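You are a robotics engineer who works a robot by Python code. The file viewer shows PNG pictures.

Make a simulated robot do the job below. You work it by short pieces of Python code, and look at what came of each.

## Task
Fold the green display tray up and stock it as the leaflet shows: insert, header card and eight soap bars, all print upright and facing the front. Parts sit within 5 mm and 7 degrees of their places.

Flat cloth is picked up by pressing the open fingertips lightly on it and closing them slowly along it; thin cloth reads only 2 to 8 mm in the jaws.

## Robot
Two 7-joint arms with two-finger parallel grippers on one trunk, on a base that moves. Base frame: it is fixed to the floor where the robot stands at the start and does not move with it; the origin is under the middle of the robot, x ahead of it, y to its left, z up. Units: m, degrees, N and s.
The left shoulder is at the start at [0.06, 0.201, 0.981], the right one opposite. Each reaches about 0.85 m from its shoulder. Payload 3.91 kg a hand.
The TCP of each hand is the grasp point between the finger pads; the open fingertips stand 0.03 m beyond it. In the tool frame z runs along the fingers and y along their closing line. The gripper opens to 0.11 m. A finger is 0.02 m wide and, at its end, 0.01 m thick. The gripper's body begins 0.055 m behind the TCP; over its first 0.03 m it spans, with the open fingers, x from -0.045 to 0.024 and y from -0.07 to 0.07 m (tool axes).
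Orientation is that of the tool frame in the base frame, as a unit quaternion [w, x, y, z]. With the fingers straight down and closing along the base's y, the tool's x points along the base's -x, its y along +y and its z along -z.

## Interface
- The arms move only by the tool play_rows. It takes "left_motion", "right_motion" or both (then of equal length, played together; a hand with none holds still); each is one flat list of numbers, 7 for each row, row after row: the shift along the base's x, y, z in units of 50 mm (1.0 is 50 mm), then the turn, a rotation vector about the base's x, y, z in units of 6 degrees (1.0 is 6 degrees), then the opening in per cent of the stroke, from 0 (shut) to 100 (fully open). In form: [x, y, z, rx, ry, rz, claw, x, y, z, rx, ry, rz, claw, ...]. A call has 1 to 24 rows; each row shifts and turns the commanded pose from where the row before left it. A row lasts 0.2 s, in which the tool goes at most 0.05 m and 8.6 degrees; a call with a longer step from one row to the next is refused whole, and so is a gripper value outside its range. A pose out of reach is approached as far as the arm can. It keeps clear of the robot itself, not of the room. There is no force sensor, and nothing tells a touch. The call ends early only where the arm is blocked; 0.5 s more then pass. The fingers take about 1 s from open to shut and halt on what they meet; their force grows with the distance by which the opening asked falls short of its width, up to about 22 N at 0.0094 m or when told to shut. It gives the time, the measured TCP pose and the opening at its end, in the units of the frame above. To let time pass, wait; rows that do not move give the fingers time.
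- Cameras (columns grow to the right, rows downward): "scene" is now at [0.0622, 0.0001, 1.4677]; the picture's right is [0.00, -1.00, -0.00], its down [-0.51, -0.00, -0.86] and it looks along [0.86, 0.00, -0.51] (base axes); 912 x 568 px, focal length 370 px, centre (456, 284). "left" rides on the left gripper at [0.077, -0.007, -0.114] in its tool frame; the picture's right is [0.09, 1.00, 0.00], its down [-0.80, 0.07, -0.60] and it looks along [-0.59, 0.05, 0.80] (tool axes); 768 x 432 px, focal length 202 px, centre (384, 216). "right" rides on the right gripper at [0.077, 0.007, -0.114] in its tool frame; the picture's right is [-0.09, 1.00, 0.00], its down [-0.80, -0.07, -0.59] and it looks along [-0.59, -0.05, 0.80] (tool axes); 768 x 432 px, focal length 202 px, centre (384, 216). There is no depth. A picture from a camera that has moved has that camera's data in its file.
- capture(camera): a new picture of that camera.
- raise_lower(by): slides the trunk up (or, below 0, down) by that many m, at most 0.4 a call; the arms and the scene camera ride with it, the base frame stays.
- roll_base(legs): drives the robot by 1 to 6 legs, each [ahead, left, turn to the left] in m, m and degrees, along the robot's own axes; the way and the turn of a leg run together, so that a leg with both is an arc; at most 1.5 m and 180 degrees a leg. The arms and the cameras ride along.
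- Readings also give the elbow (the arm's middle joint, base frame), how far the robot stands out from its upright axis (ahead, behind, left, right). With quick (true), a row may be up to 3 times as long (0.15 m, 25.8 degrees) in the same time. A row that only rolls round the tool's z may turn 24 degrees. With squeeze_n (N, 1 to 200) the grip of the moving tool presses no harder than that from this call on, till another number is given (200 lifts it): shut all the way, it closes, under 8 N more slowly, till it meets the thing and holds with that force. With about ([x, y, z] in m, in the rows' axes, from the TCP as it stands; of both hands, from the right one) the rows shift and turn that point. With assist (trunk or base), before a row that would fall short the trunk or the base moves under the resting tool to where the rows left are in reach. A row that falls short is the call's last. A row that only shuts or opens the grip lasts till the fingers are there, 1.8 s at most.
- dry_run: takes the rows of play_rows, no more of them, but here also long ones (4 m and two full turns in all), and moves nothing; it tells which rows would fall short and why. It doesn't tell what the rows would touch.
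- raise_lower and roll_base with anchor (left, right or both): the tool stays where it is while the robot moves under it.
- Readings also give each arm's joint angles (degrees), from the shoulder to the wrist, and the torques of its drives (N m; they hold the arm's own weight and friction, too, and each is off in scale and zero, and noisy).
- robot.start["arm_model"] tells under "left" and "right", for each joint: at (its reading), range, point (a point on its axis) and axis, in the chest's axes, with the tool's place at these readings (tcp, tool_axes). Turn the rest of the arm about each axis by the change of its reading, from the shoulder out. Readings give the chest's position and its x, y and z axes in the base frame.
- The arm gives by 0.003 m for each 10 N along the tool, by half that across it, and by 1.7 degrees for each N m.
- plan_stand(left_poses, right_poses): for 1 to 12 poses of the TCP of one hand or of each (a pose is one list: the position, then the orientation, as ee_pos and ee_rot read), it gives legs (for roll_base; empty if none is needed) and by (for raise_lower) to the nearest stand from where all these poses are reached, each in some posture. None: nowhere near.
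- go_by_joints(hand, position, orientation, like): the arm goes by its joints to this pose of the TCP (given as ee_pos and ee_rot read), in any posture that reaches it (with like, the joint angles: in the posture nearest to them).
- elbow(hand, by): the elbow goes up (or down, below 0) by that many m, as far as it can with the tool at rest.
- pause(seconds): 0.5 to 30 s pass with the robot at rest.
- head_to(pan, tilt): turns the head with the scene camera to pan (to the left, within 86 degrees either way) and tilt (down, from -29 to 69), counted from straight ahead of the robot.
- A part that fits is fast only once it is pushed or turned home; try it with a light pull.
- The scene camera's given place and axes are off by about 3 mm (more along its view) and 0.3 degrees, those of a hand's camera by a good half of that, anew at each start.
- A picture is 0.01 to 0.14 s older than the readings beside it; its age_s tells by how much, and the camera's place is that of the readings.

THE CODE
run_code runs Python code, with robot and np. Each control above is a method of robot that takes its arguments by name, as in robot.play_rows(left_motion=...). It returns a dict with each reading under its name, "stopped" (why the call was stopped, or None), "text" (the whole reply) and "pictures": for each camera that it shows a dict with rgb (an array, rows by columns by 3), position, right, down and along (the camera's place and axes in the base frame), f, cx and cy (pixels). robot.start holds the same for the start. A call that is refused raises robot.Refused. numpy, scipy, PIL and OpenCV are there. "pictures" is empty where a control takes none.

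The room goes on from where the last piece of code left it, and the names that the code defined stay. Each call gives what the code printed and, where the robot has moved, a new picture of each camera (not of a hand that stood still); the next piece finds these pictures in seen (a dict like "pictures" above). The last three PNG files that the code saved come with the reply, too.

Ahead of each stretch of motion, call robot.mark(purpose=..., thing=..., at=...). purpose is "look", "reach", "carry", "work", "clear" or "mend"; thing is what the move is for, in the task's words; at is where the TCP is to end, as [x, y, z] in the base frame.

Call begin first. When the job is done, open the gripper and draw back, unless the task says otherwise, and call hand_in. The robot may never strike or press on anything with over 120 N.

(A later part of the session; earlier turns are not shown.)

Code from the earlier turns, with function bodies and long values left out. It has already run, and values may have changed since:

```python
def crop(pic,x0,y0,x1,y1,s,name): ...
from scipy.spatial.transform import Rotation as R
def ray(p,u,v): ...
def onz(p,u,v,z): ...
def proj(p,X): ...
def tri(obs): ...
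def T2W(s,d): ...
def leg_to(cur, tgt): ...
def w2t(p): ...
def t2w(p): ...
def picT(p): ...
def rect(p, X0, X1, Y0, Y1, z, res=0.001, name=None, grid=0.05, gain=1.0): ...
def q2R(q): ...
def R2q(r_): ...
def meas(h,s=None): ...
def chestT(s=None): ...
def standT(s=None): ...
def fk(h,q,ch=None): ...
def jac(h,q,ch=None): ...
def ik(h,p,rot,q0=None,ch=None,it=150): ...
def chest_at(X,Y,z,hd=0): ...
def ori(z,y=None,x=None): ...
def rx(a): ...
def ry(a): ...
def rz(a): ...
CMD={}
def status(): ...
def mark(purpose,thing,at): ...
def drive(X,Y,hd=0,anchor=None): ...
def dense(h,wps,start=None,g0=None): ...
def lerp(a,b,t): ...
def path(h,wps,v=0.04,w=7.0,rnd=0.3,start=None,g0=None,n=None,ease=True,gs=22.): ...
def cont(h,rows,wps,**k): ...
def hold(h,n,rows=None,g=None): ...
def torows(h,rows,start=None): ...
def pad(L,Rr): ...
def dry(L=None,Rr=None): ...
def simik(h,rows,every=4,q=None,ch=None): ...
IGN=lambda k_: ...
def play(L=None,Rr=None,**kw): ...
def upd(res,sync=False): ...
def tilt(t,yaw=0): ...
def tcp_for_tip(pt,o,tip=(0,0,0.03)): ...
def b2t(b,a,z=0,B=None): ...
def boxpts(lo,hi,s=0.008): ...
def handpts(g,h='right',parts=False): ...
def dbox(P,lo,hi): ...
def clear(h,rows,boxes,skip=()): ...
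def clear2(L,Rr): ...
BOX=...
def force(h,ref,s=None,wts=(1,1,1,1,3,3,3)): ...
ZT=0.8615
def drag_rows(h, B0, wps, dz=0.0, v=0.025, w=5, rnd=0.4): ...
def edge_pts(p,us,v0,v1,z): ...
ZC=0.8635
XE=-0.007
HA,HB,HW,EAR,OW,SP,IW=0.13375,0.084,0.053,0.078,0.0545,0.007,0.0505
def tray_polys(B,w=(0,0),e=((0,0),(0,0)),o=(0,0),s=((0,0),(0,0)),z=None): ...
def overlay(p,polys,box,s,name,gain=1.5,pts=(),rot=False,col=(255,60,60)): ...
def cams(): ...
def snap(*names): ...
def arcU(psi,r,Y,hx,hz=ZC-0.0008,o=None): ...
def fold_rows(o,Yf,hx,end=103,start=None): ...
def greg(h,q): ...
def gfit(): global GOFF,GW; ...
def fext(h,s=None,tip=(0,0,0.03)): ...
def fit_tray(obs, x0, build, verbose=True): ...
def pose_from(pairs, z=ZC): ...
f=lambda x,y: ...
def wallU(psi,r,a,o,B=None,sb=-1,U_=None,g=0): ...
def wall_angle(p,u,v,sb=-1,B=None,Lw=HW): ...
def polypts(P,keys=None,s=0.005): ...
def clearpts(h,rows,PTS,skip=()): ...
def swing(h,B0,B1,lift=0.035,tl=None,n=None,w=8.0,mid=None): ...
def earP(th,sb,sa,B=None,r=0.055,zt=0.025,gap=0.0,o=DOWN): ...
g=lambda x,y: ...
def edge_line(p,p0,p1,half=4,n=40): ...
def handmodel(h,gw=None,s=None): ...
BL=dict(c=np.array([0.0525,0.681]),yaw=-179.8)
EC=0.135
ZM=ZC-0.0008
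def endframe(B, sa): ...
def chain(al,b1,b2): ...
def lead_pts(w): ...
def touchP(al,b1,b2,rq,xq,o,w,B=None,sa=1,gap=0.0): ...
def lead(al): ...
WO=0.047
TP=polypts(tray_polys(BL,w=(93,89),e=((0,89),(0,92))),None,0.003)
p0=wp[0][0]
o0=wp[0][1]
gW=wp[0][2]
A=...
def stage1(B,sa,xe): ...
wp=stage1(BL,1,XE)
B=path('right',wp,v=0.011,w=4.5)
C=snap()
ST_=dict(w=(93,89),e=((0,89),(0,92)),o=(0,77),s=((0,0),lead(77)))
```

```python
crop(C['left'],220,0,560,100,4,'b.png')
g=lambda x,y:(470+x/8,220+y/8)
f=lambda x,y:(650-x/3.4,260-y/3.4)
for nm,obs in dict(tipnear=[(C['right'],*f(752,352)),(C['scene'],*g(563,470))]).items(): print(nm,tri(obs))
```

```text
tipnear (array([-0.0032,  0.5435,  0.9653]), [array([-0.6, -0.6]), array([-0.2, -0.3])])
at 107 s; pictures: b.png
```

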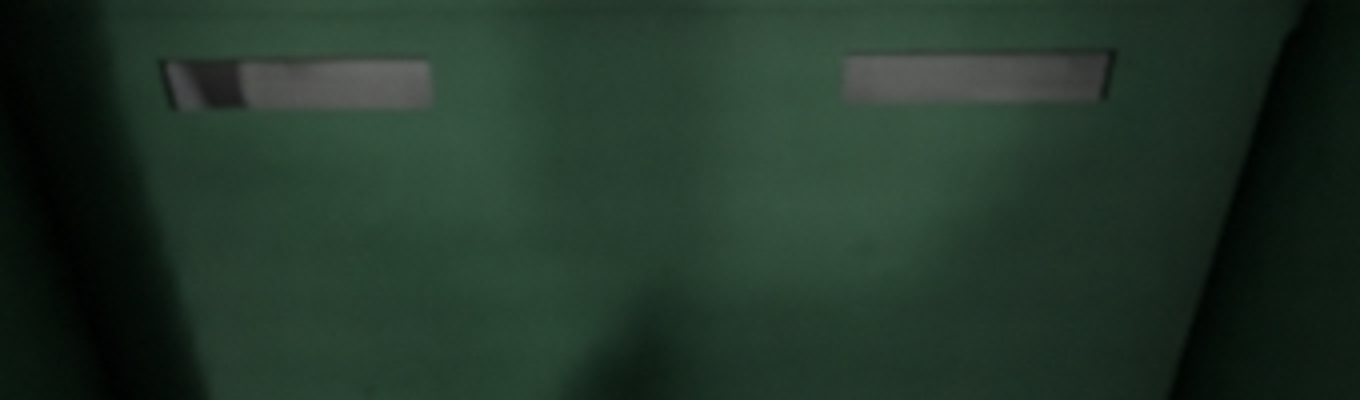

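```python
BL=pose_from([(C['left'],261.5,21.2,(0.060,-0.1283)),(C['left'],328.2,21,(0.026,-0.1283)),(C['left'],430.8,19.8,(-0.026,-0.1283)),(C['left'],497.5,18.8,(-0.060,-0.1283))]); print(BL)
print(pose_from([(C['scene'],*g(376,412),(-0.043,0.1283)),(C['left'],295,21,(0.043,-0.1283))]))
def shiftcam(p,d): q=dict(p); q['position']=p['position']+np.array(d); return q
CR=shiftcam(C['right'],[-0.0035,0,0])
ST_=dict(w=(93,89),e=((0,89),(0,92)),o=(0,82),s=((0,0),(11,10)))
overlay(CR,list(tray_polys(BL,**ST_).values())+handmodel('right'),(380,100,480,250),8,'c.png',rot=True,gain=2.5)
overlay(C['scene'],list(tray_polys(BL,**ST_).values())+handmodel('right'),(490,215,590,330),10,'a.png',gain=2)
```

```text
res mm [[0.9, -0.0], [0.5, 0.1], [-0.5, 0.0], [-0.8, -0.1]]
{'c': array([0.0594, 0.6828]), 'yaw': np.float64(-174.50146776600872)}
res mm [[0.2, -0.4], [-0.2, 0.4]]
{'c': array([0.0576, 0.6828]), 'yaw': np.float64(-174.9791858781474)}
at 107 s; pictures: c.png, a.png
```

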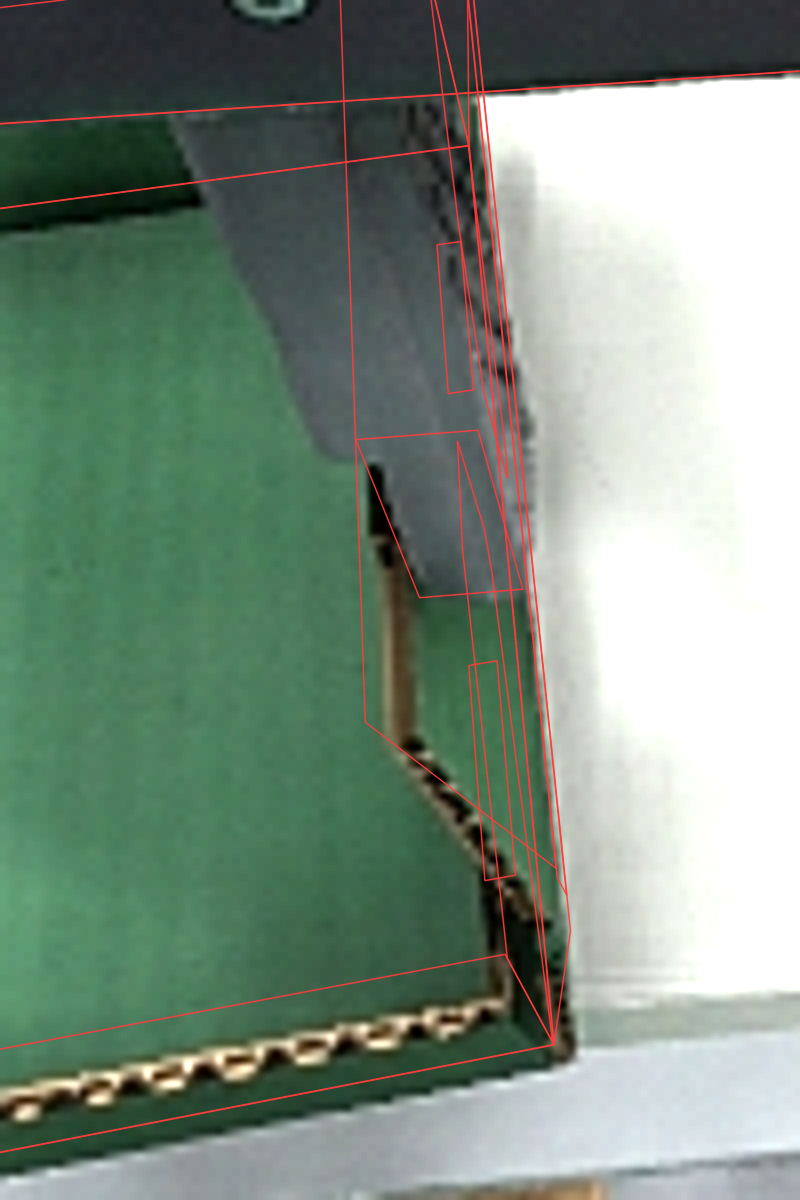

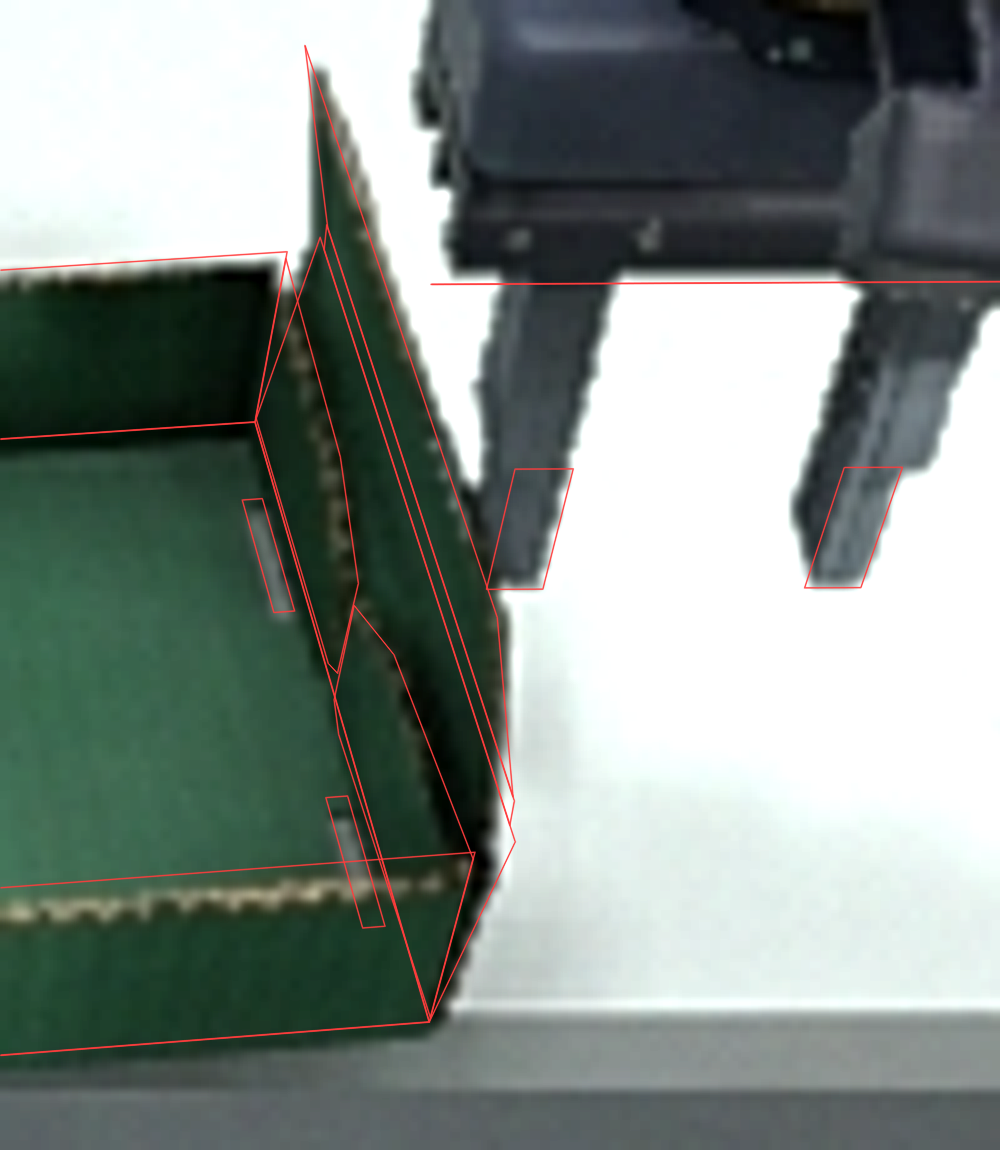

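```python
BL=dict(c=np.array([0.057,0.6828]),yaw=-175.1)
def rollP(T,r,xq,B,sa=1,w=WO,al=90):
    O,es,ex=endframe(B,sa); b1=(T-al)*0.54; P1,P2,d,m=chain(al,b1,T-al-b1)
    q=P2+r*d+0.0008*m; o=tilt(0,B['yaw']+(180 if sa==1 else 0))
    return (O+es*q[0]+[0,0,q[1]]+ex*xq-o.apply([0,w/2+0.01,0.03]),o,w/0.11*100)
O,es,ex=endframe(BL,1); print(es,ex,(meas('right')[0]-O)@ex)
Rr=path('right',[rollP(T,0.040,-0.04,BL) for T in (115,125,135,145,155,167)],v=0.007,w=3)
print(np.array([r_[0] for r_ in Rr]))
mark('work','green display tray',Rr[-1][0])
play(Rr=Rr); status(); print(fext('left'),fext('right'))
C=snap(); CR=shiftcam(C['right'],[-0.0035,0,0])
ST_=dict(w=(93,89),e=((0,89),(0,92)),o=(0,90),s=((0,0),(42,35)))
overlay(CR,list(tray_polys(BL,**ST_).values()),(330,60,530,250),5,'c.png',rot=True,gain=2.5)
overlay(C['scene'],list(tray_polys(BL,**ST_).values()),(470,215,590,330),9,'a.png',gain=2)
```

```text
[-0.0854  0.9963  0.    ] [ 0.9963  0.0854 -0.    ] -0.05204177370269249
[[0.0221 0.5133 0.9931]
 [0.0251 0.5192 0.9922]
 [0.028  0.5252 0.9912]
 [0.0298 0.5313 0.9895]
 [0.0293 0.5371 0.9861]
 [0.0289 0.5424 0.9819]
 [0.0285 0.5469 0.977 ]
 [0.0282 0.5507 0.9714]
 [0.0279 0.5535 0.9653]
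 [0.0278 0.5548 0.9622]]
left pos [0.0579 0.7159 0.8921] err mm [ 1.9 -0.1  8.6] deg [-0.4 -0.3  0.2] w 0.0298 q [-16.2, 51.9, 12.2, 69.7, -29.5, 70.2, -52.9] tau [-1.9, -5.98, 0.74, 0.35, 0.19, 0.36, -0.08] elb [-0.18   0.896  1.202]
right pos [0.0276 0.5558 0.9639] err mm [-0.2  1.   1.7] deg [-0.1  0.1  0. ] w 0.0466 q [-20.2, 34.6, -7.4, 79.1, -16.1, 72.3, 14.8] tau [-4.76, -10.87, 1.53, -6.14, -0.02, -0.62, 0.1] elb [-0.253  0.456  1.259]
stand [-0.4951  0.6884  0.3   ] chest z 0.9803 t 109.2
[ 1.6 -0.2 19. ] [-2.8 -1.   2.8]
at 109 s; pictures: scene, right, c.png, a.png
```

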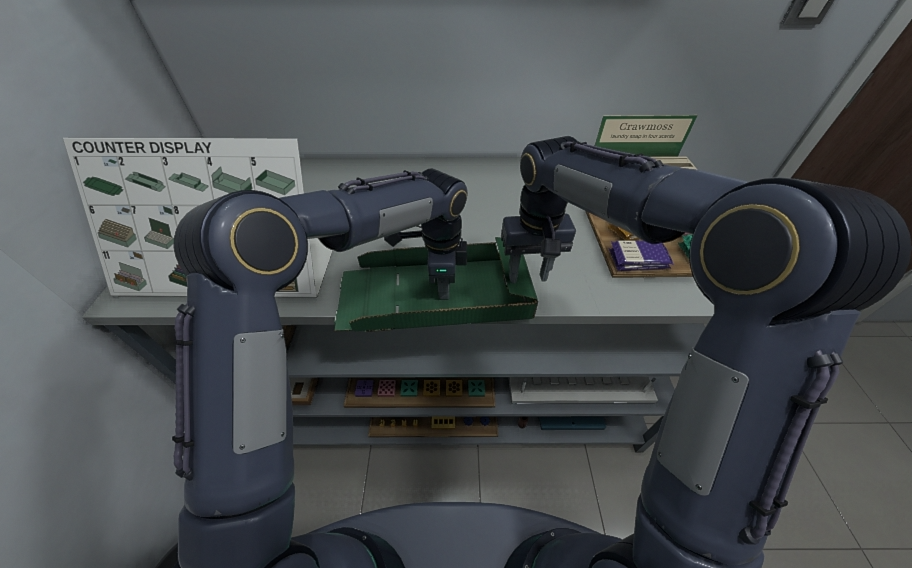

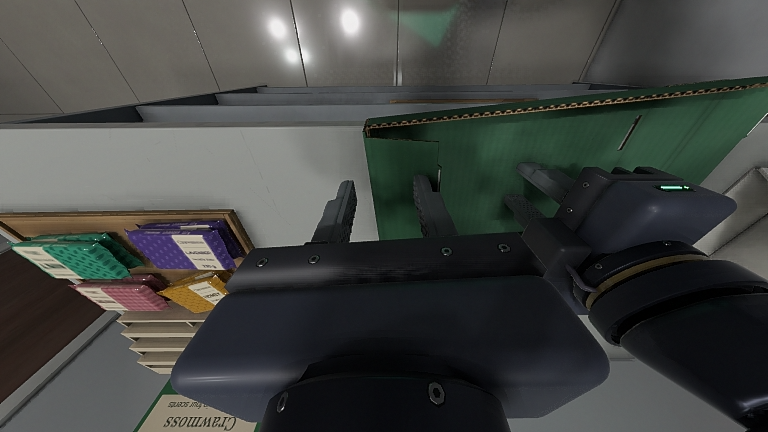

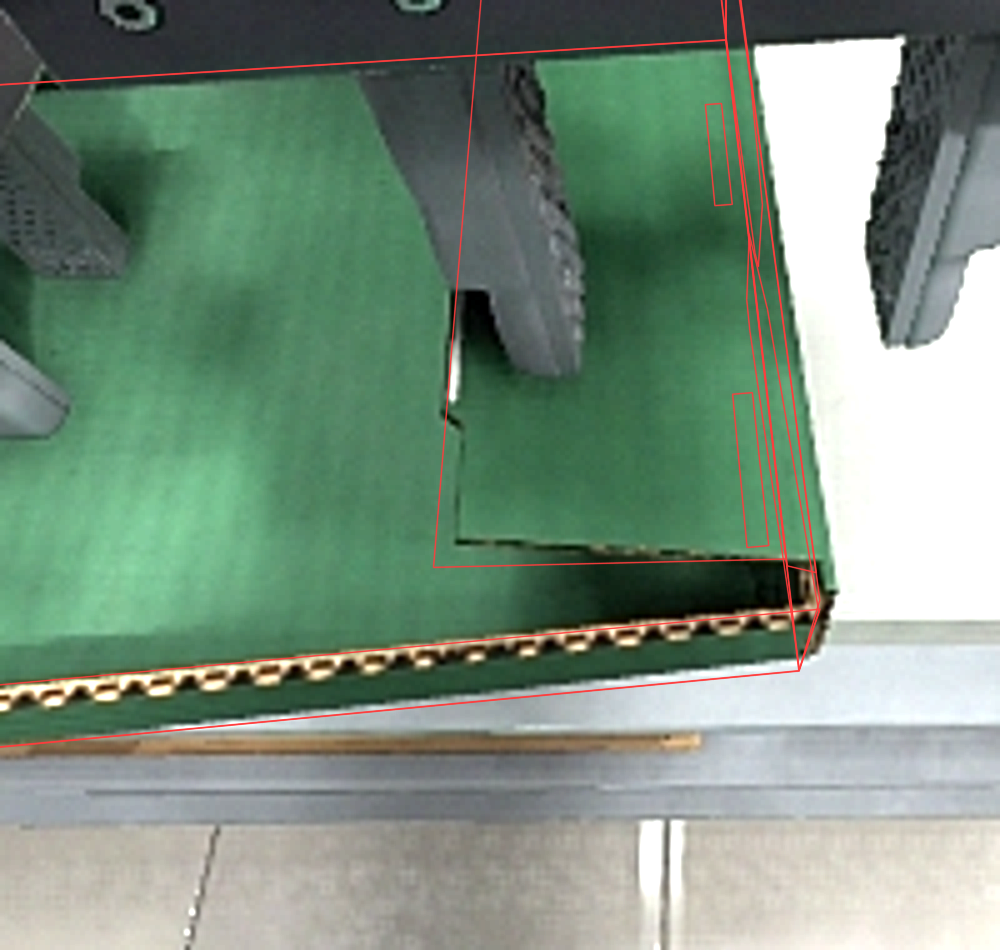

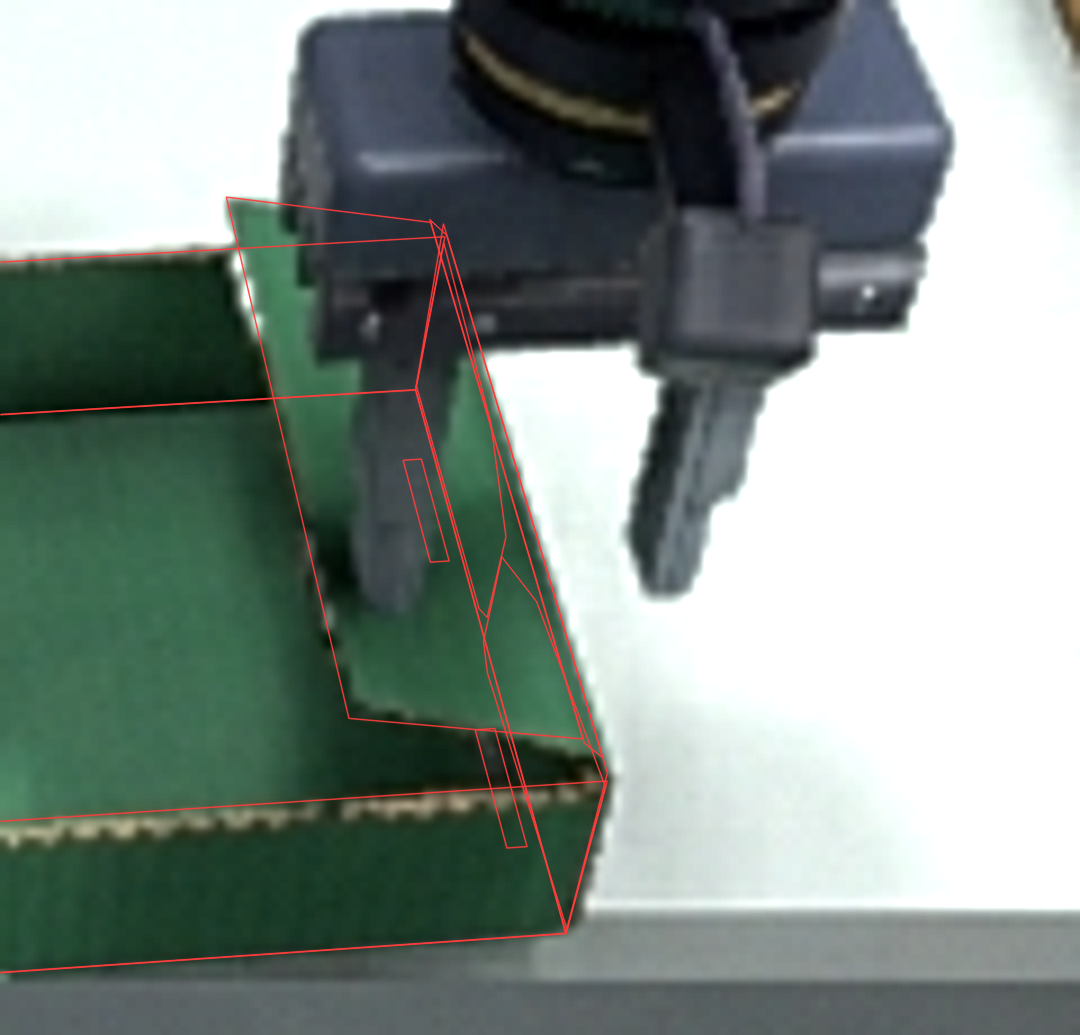

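```python
def clampP(si,so,h,xq,B,sa=1,gcmd=None):
    O,es,ex=endframe(B,sa); o=tilt(0,B['yaw']+(180 if sa==1 else 0))
    return (O+es*(si+so)/2+[0,0,h+0.03]+ex*xq,o,(si-so)/0.11*100 if gcmd is None else gcmd)
Rr=path('right',[clampP(*a,-0.04,BL) for a in [(0.037,-0.010,0.055),(0.037,-0.009,0.043),(0.0355,-0.007,0.031),(0.027,-0.004,0.022)]],v=0.006,gs=4)
print([(r_[0].round(3).tolist(),round(r_[2])) for r_ in Rr])
play(Rr=Rr); status(); print(fext('left'),fext('right'))
C=snap(); CR=shiftcam(C['right'],[-0.0035,0,0])
ST_=dict(w=(93,89),e=((0,89),(0,92)),o=(0,90),s=((0,0),(76,72)))
overlay(CR,list(tray_polys(BL,**ST_).values()),(310,60,510,250),5,'c.png',rot=True,gain=2.5)
overlay(C['scene'],list(tray_polys(BL,**ST_).values()),(470,215,590,330),9,'a.png',gain=2)
```

```text
[([0.028, 0.555, 0.959], 43), ([0.028, 0.557, 0.954], 43), ([0.028, 0.558, 0.948], 43), ([0.028, 0.559, 0.942], 42), ([0.027, 0.559, 0.936], 42), ([0.027, 0.559, 0.93], 40), ([0.027, 0.559, 0.924], 38), ([0.028, 0.558, 0.92], 34), ([0.028, 0.557, 0.916], 30), ([0.028, 0.556, 0.915], 28)]
left pos [0.0579 0.7159 0.8921] err mm [ 1.9 -0.1  8.6] deg [-0.4 -0.3  0.2] w 0.0298 q [-16.2, 51.8, 12.2, 69.8, -29.4, 70.2, -52.9] tau [-2.06, -6.06, 0.13, 0.44, 0.14, 0.38, -0.11] elb [-0.18   0.896  1.202]
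right pos [0.0275 0.559  0.9171] err mm [-0.2  2.7  2.4] deg [ 0.3 -0.2  0.2] w 0.0319 q [-18.7, 37.3, -7.7, 83.7, -16.4, 64.3, 15.2] tau [-3.83, -10.78, 0.94, -4.63, -0.2, 0.08, 0.0] elb [-0.236  0.46   1.254]
stand [-0.4951  0.6884  0.2   ] chest z 0.9803 t 111.7
[ 1.6 -0.5 19.1] [-0.3  0.8  4.2]
at 112 s; pictures: scene, right, c.png, a.png
```

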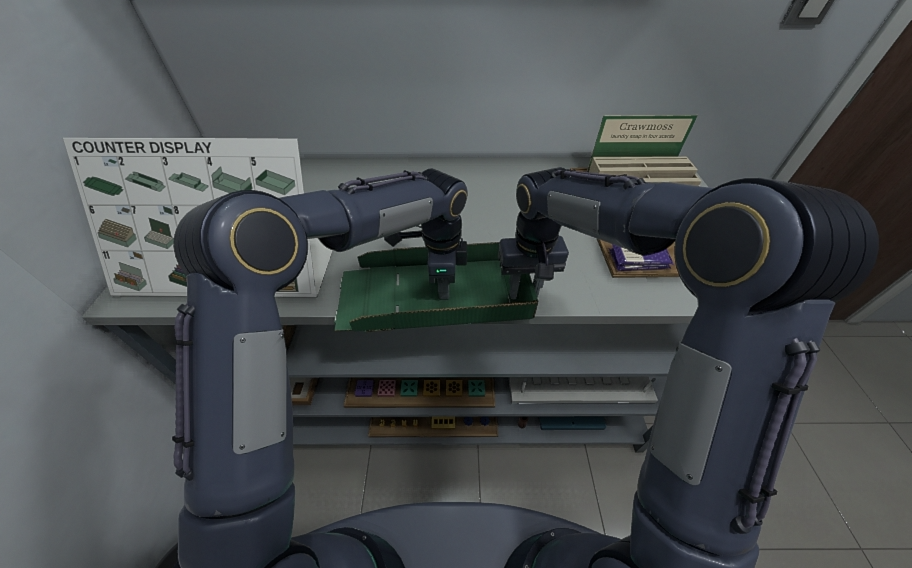

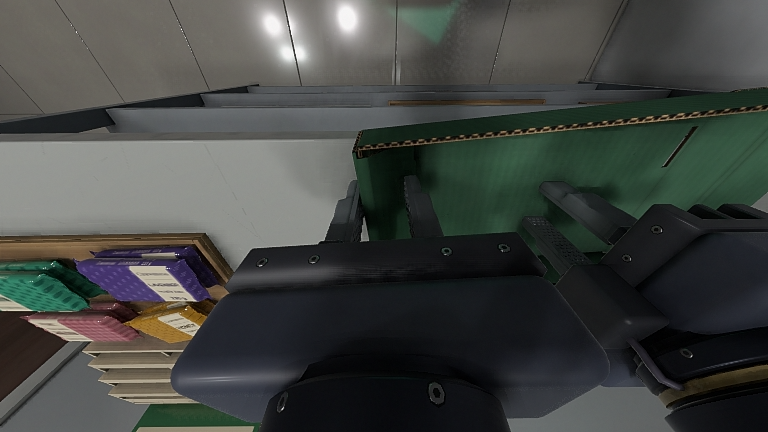

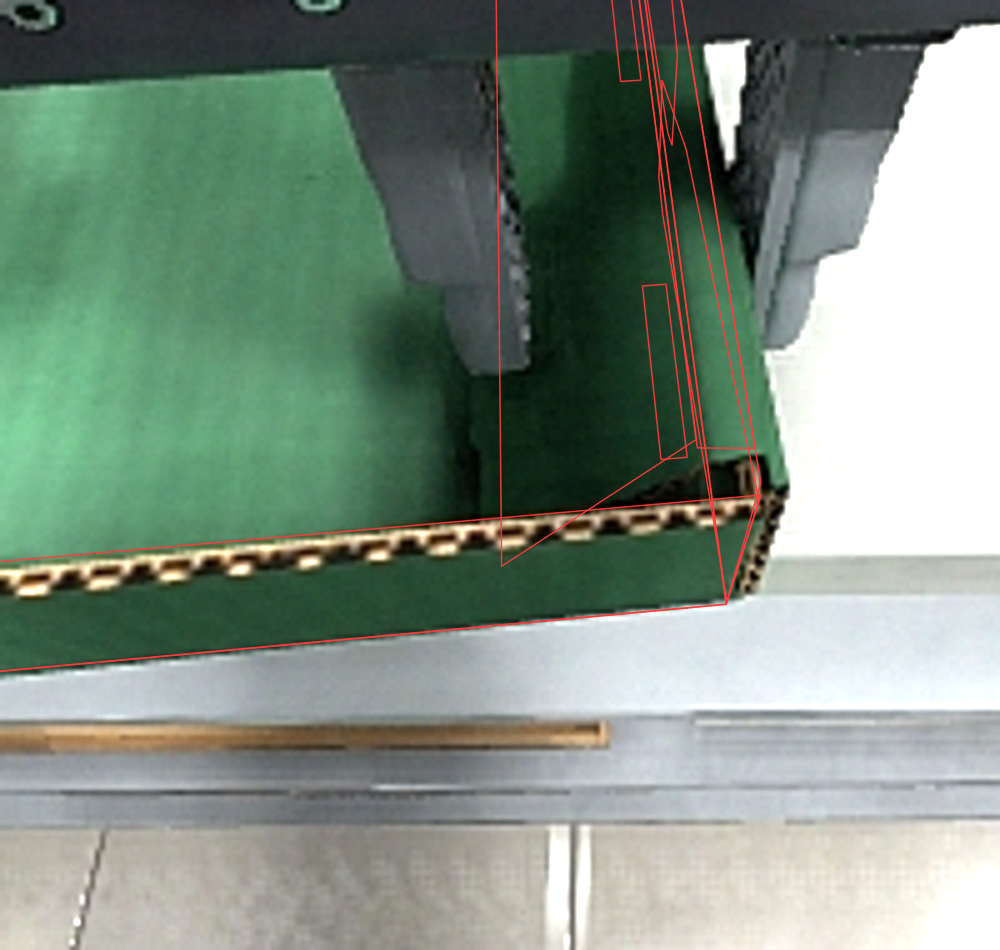

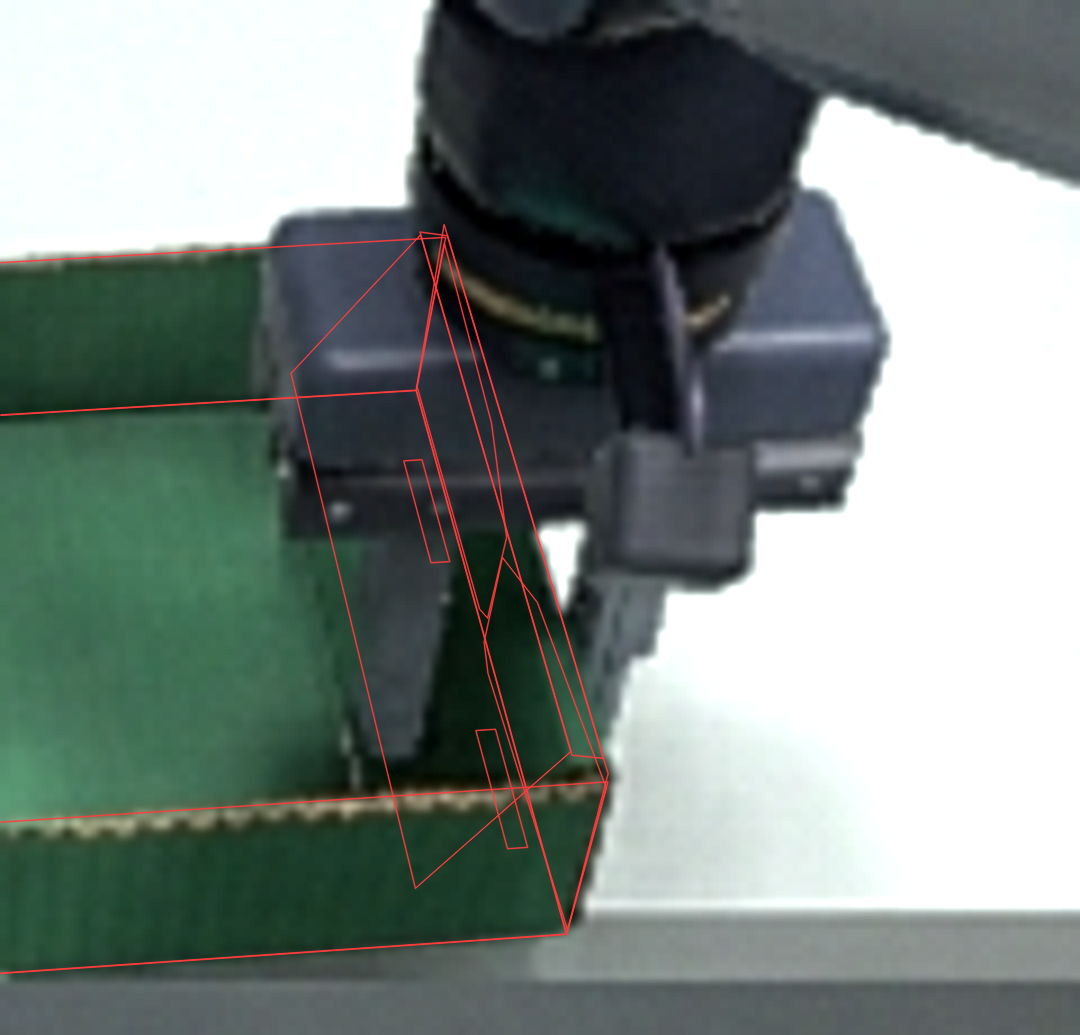

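```python
Rr=path('right',[clampP(0.018,-0.004,0.017,-0.04,BL),clampP(0.0075,-0.0035,0.015,-0.04,BL,gcmd=6)],n=6)
Rr=hold('right',1,Rr,g=0)
print([(r_[0].round(3).tolist(),round(r_[2])) for r_ in Rr])
play(Rr=Rr); status(); print(fext('left'),fext('right'))
C=snap(); CR=shiftcam(C['right'],[-0.0035,0,0])
ST_=dict(w=(93,89),e=((0,89),(0,92)),o=(0,90),s=((0,0),(90,90)))
overlay(CR,[],(310,100,460,250),7,'c.png',rot=True,gain=3)
overlay(C['scene'],[],(470,235,590,330),9,'a.png',gain=2.5)
```

```text
[([0.028, 0.555, 0.913], 26), ([0.028, 0.553, 0.911], 22), ([0.028, 0.551, 0.909], 17), ([0.028, 0.549, 0.909], 13), ([0.028, 0.548, 0.908], 8), ([0.029, 0.547, 0.908], 6), ([0.029, 0.547, 0.908], 0)]
left pos [0.0579 0.7161 0.8921] err mm [1.9 0.1 8.6] deg [-0.5 -0.2  0.1] w 0.0298 q [-16.2, 52.0, 12.3, 69.6, -29.4, 70.1, -52.9] tau [-1.66, -6.11, 0.03, 0.47, 0.04, 0.73, -0.1] elb [-0.178  0.896  1.202]
right pos [0.0279 0.5513 0.915 ] err mm [-0.7  4.4  7.3] deg [ 1.2 -0.3  0.3] w 0.0202 q [-17.2, 37.0, -7.5, 83.9, -15.7, 63.7, 13.7] tau [-0.81, -6.9, -1.89, -2.38, -1.21, 0.21, 0.11] elb [-0.239  0.452  1.254]
stand [-0.495   0.6885  0.3   ] chest z 0.9811 t 113.2
[ 2.4 -1.6 18.7] [-1.3  5.  14.3]
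at 113 s; pictures: scene, right, c.png, a.png
```

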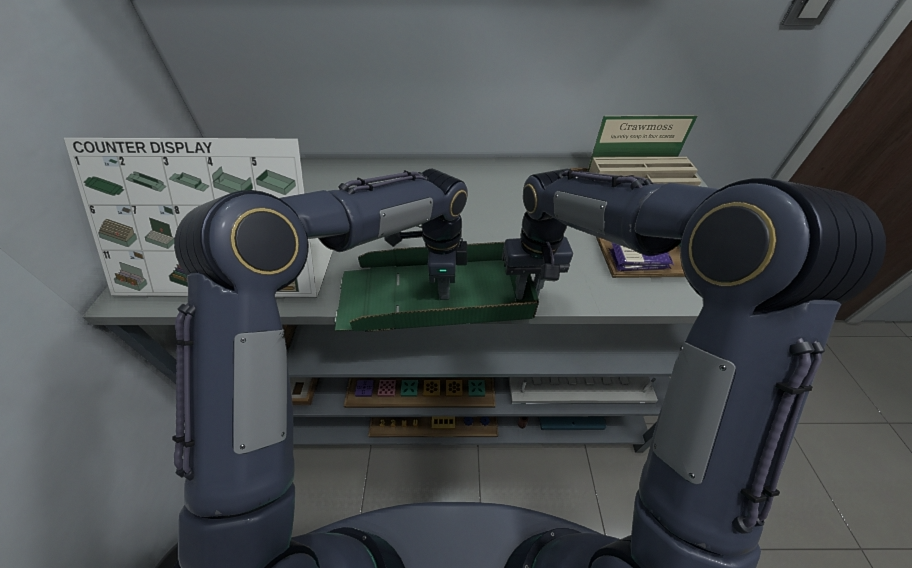

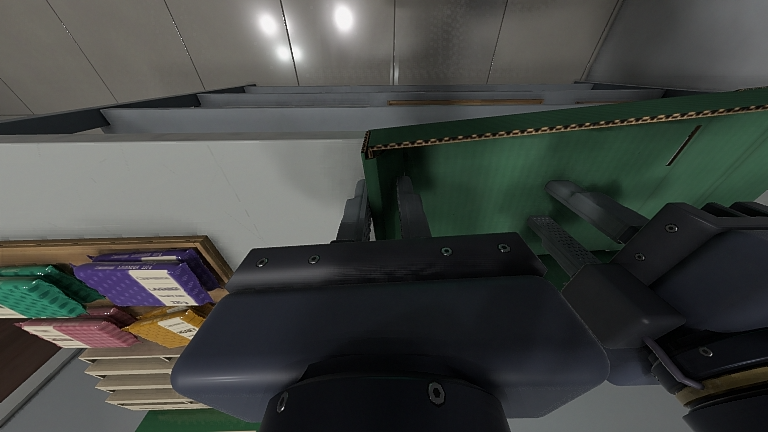

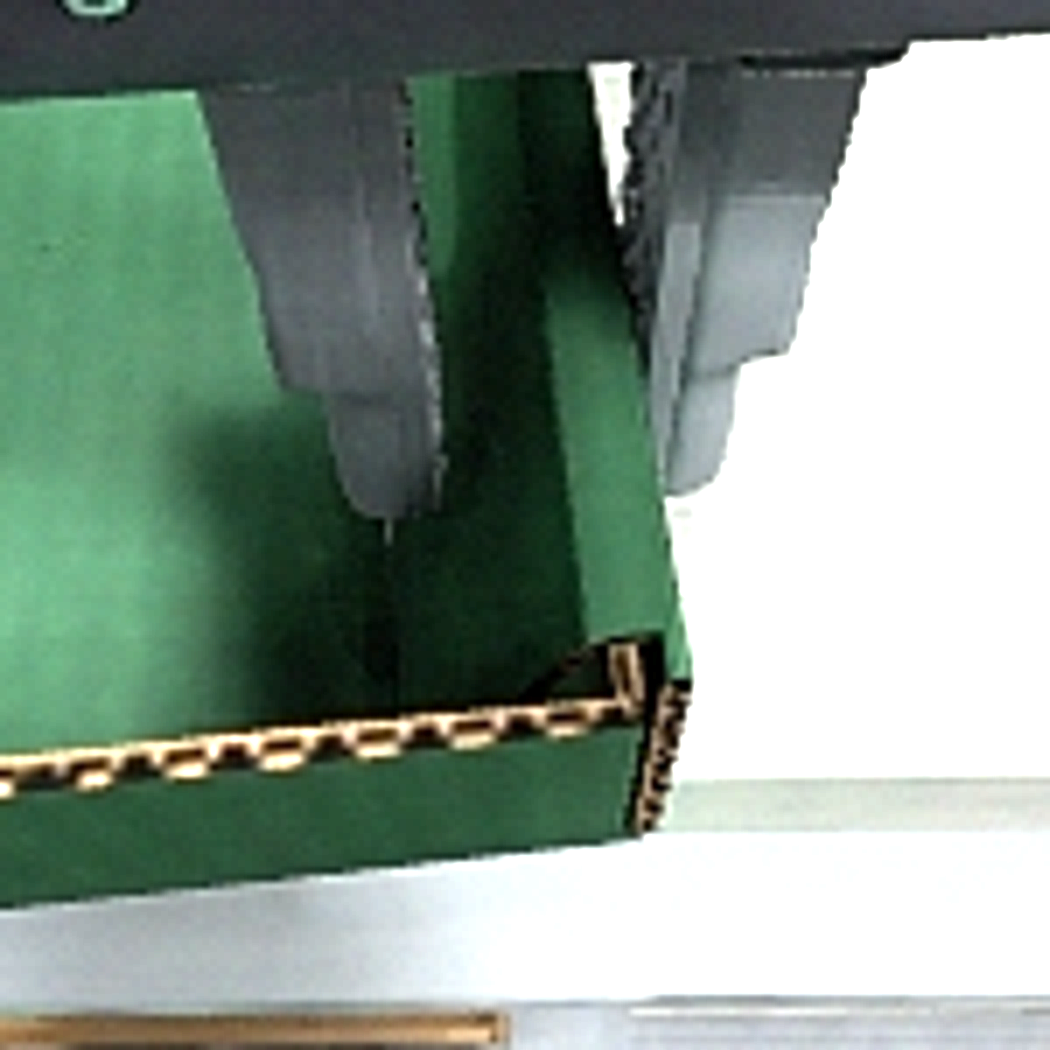

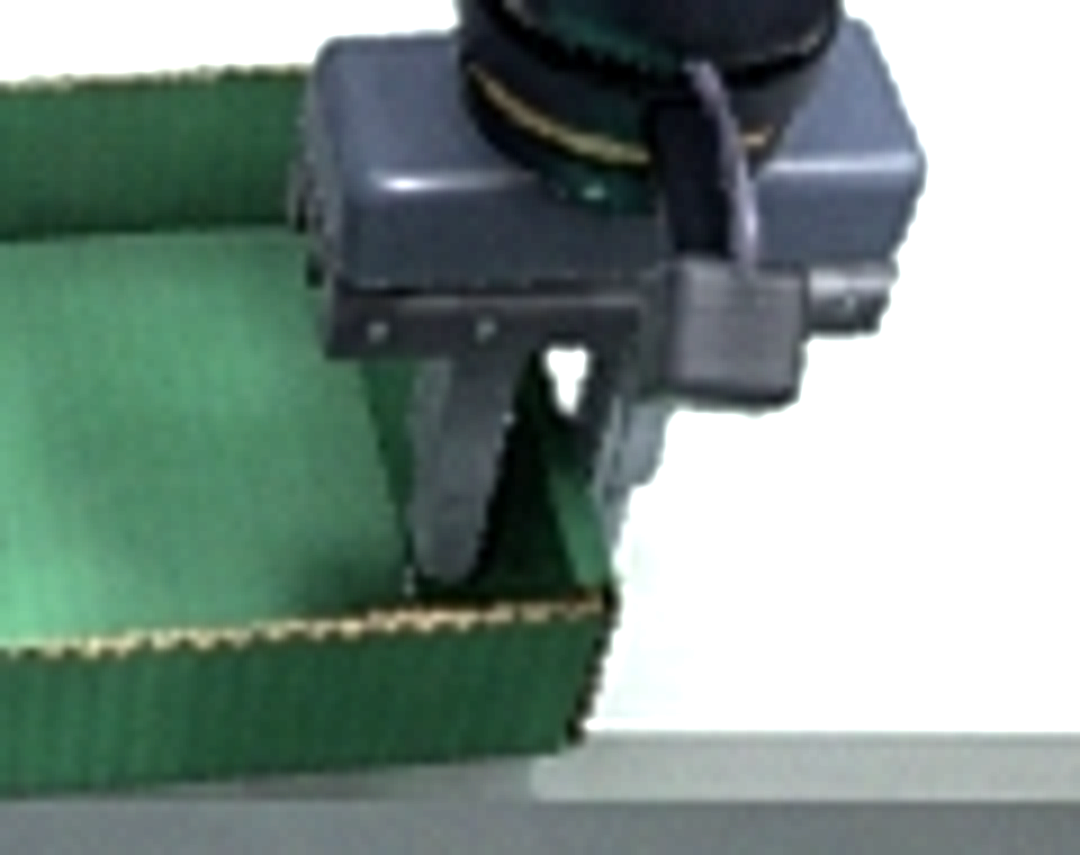

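```python
Rr=path('right',[clampP(0.0075,-0.0035,0.0235,-0.04,BL,gcmd=0)],n=3); Rr=hold('right',2,Rr)
play(Rr=Rr); status(); print(fext('left'),fext('right'))
C=snap(); CR=shiftcam(C['right'],[-0.0035,0,0])
overlay(CR,[],(310,100,460,250),7,'c.png',rot=True,gain=3)
overlay(C['scene'],[],(470,235,590,330),9,'a.png',gain=2.5)
```

```text
left pos [0.0578 0.716  0.8921] err mm [ 1.8 -0.   8.6] deg [-0.4 -0.2  0.1] w 0.0298 q [-16.2, 51.8, 12.3, 69.8, -29.4, 70.2, -52.8] tau [-1.4, -6.54, 0.21, 0.25, -0.09, 0.23, -0.1] elb [-0.179  0.896  1.204]
right pos [0.0278 0.551  0.9151] err mm [-0.7  4.1 -1.1] deg [ 1.1 -0.2  0.3] w 0.0199 q [-17.4, 36.7, -7.5, 84.2, -15.8, 63.7, 13.7] tau [-3.13, -14.89, -1.01, -5.87, -1.51, 0.82, 0.01] elb [-0.238  0.456  1.254]
stand [-0.495   0.6885  0.3   ] chest z 0.9797 t 114.3
[ 0.6 -1.  18.8] [ 1.2  7.2 -4. ]
at 114 s; pictures: scene, c.png, a.png
```

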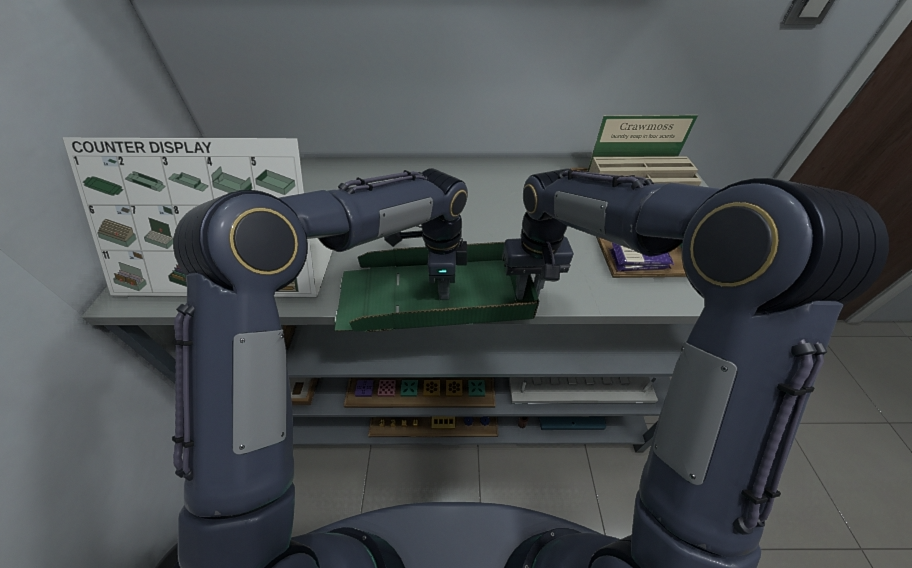

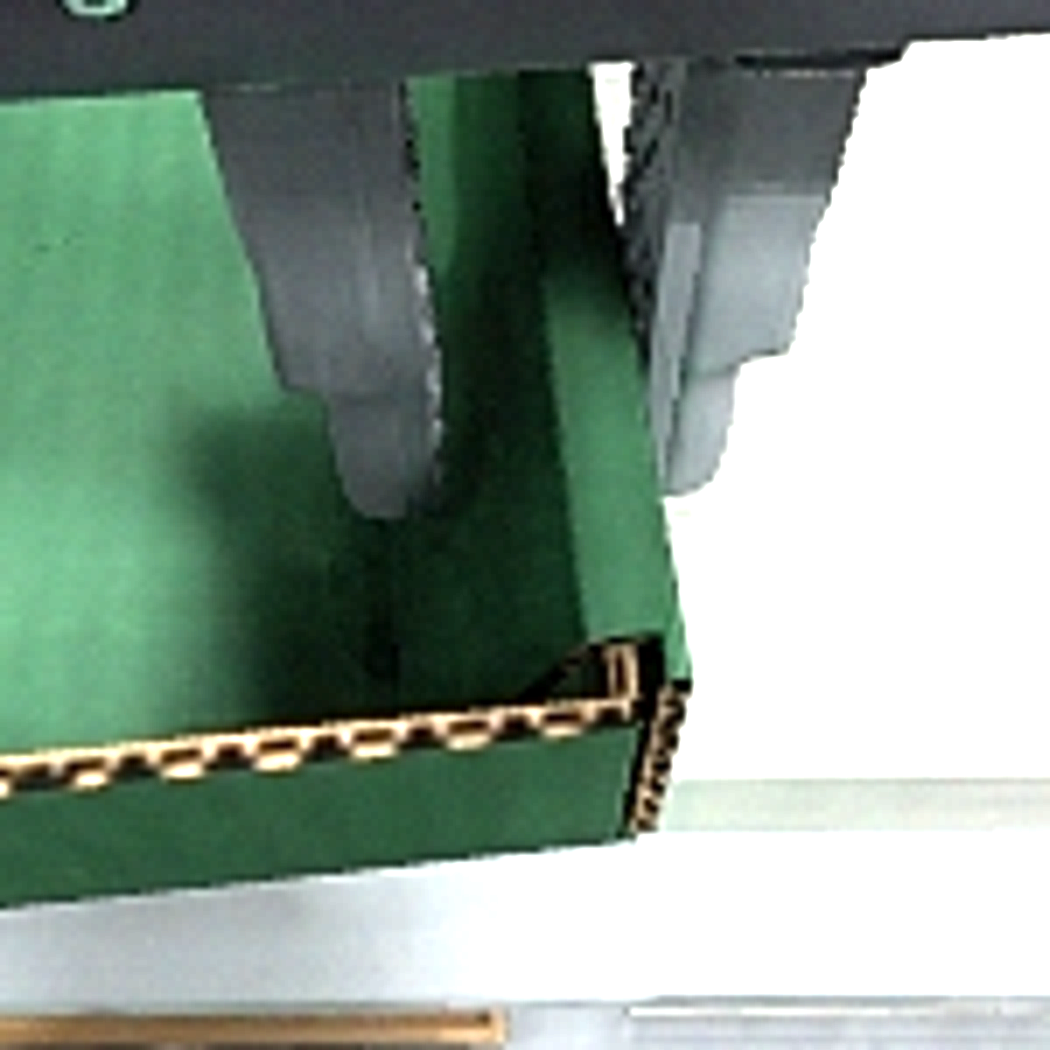

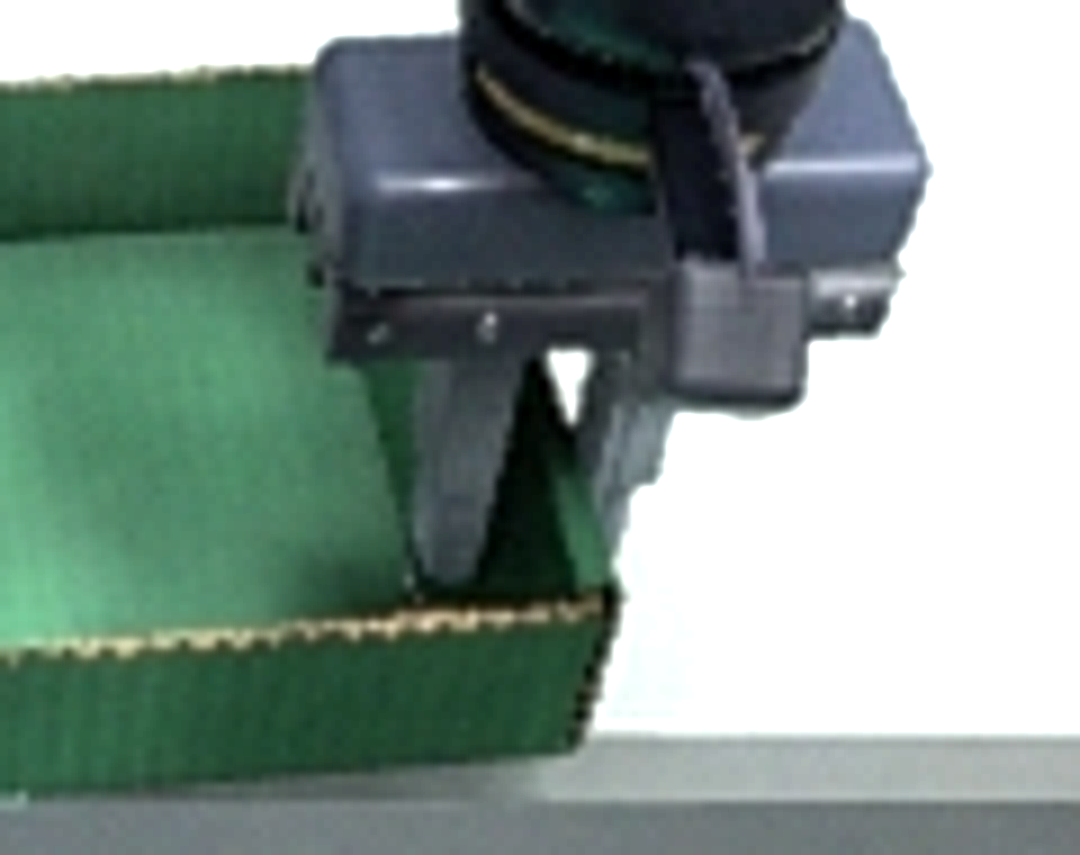

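```python
def rotabout(P,piv,rv):
    Rr_=R.from_rotvec(np.radians(rv)); return (piv+Rr_.apply(P[0]-piv),Rr_*P[1],P[2])
pm,om=meas('right')
P0_=(np.array([CMD['right'][0][0],0.5485,0.9155]),CMD['right'][1],0)
piv=P0_[0]-es*0.008-[0,0,0.03]
P1_=rotabout(P0_,piv,ex*6.0)
Rr=path('right',[P1_],n=5); Rr=hold('right',1,Rr)
print(Rr[-1][0])
play(Rr=Rr); status(); print(fext('left'),fext('right'))
C=snap(); CR=shiftcam(C['right'],[-0.0035,0,0])
overlay(CR,[],(310,100,460,250),7,'c.png',rot=True,gain=3)
overlay(C['scene'],[],(470,235,590,330),9,'a.png',gain=2.5)
```

```text
[0.0288 0.5453 0.9162]
left pos [0.0576 0.7157 0.8921] err mm [ 1.6 -0.3  8.6] deg [-0.4 -0.2  0.1] w 0.0298 q [-16.2, 51.8, 12.3, 69.9, -29.5, 70.2, -52.9] tau [-1.52, -6.25, 0.25, 0.02, 0.05, 0.32, -0.04] elb [-0.179  0.896  1.204]
right pos [0.0279 0.5493 0.9146] err mm [-0.9  4.  -1.6] deg [0.2 0.2 0.3] w 0.0188 q [-13.7, 36.1, -5.5, 83.9, -11.7, 63.5, 9.7] tau [-3.85, -13.84, 0.48, -6.45, -0.54, 0.15, 0.08] elb [-0.239  0.436  1.254]
stand [-0.4951  0.6884  0.2   ] chest z 0.9799 t 115.6
[ 1.  -0.8 18.9] [-0.4  3.3 -2. ]
at 116 s; pictures: scene, right, c.png, a.png
```

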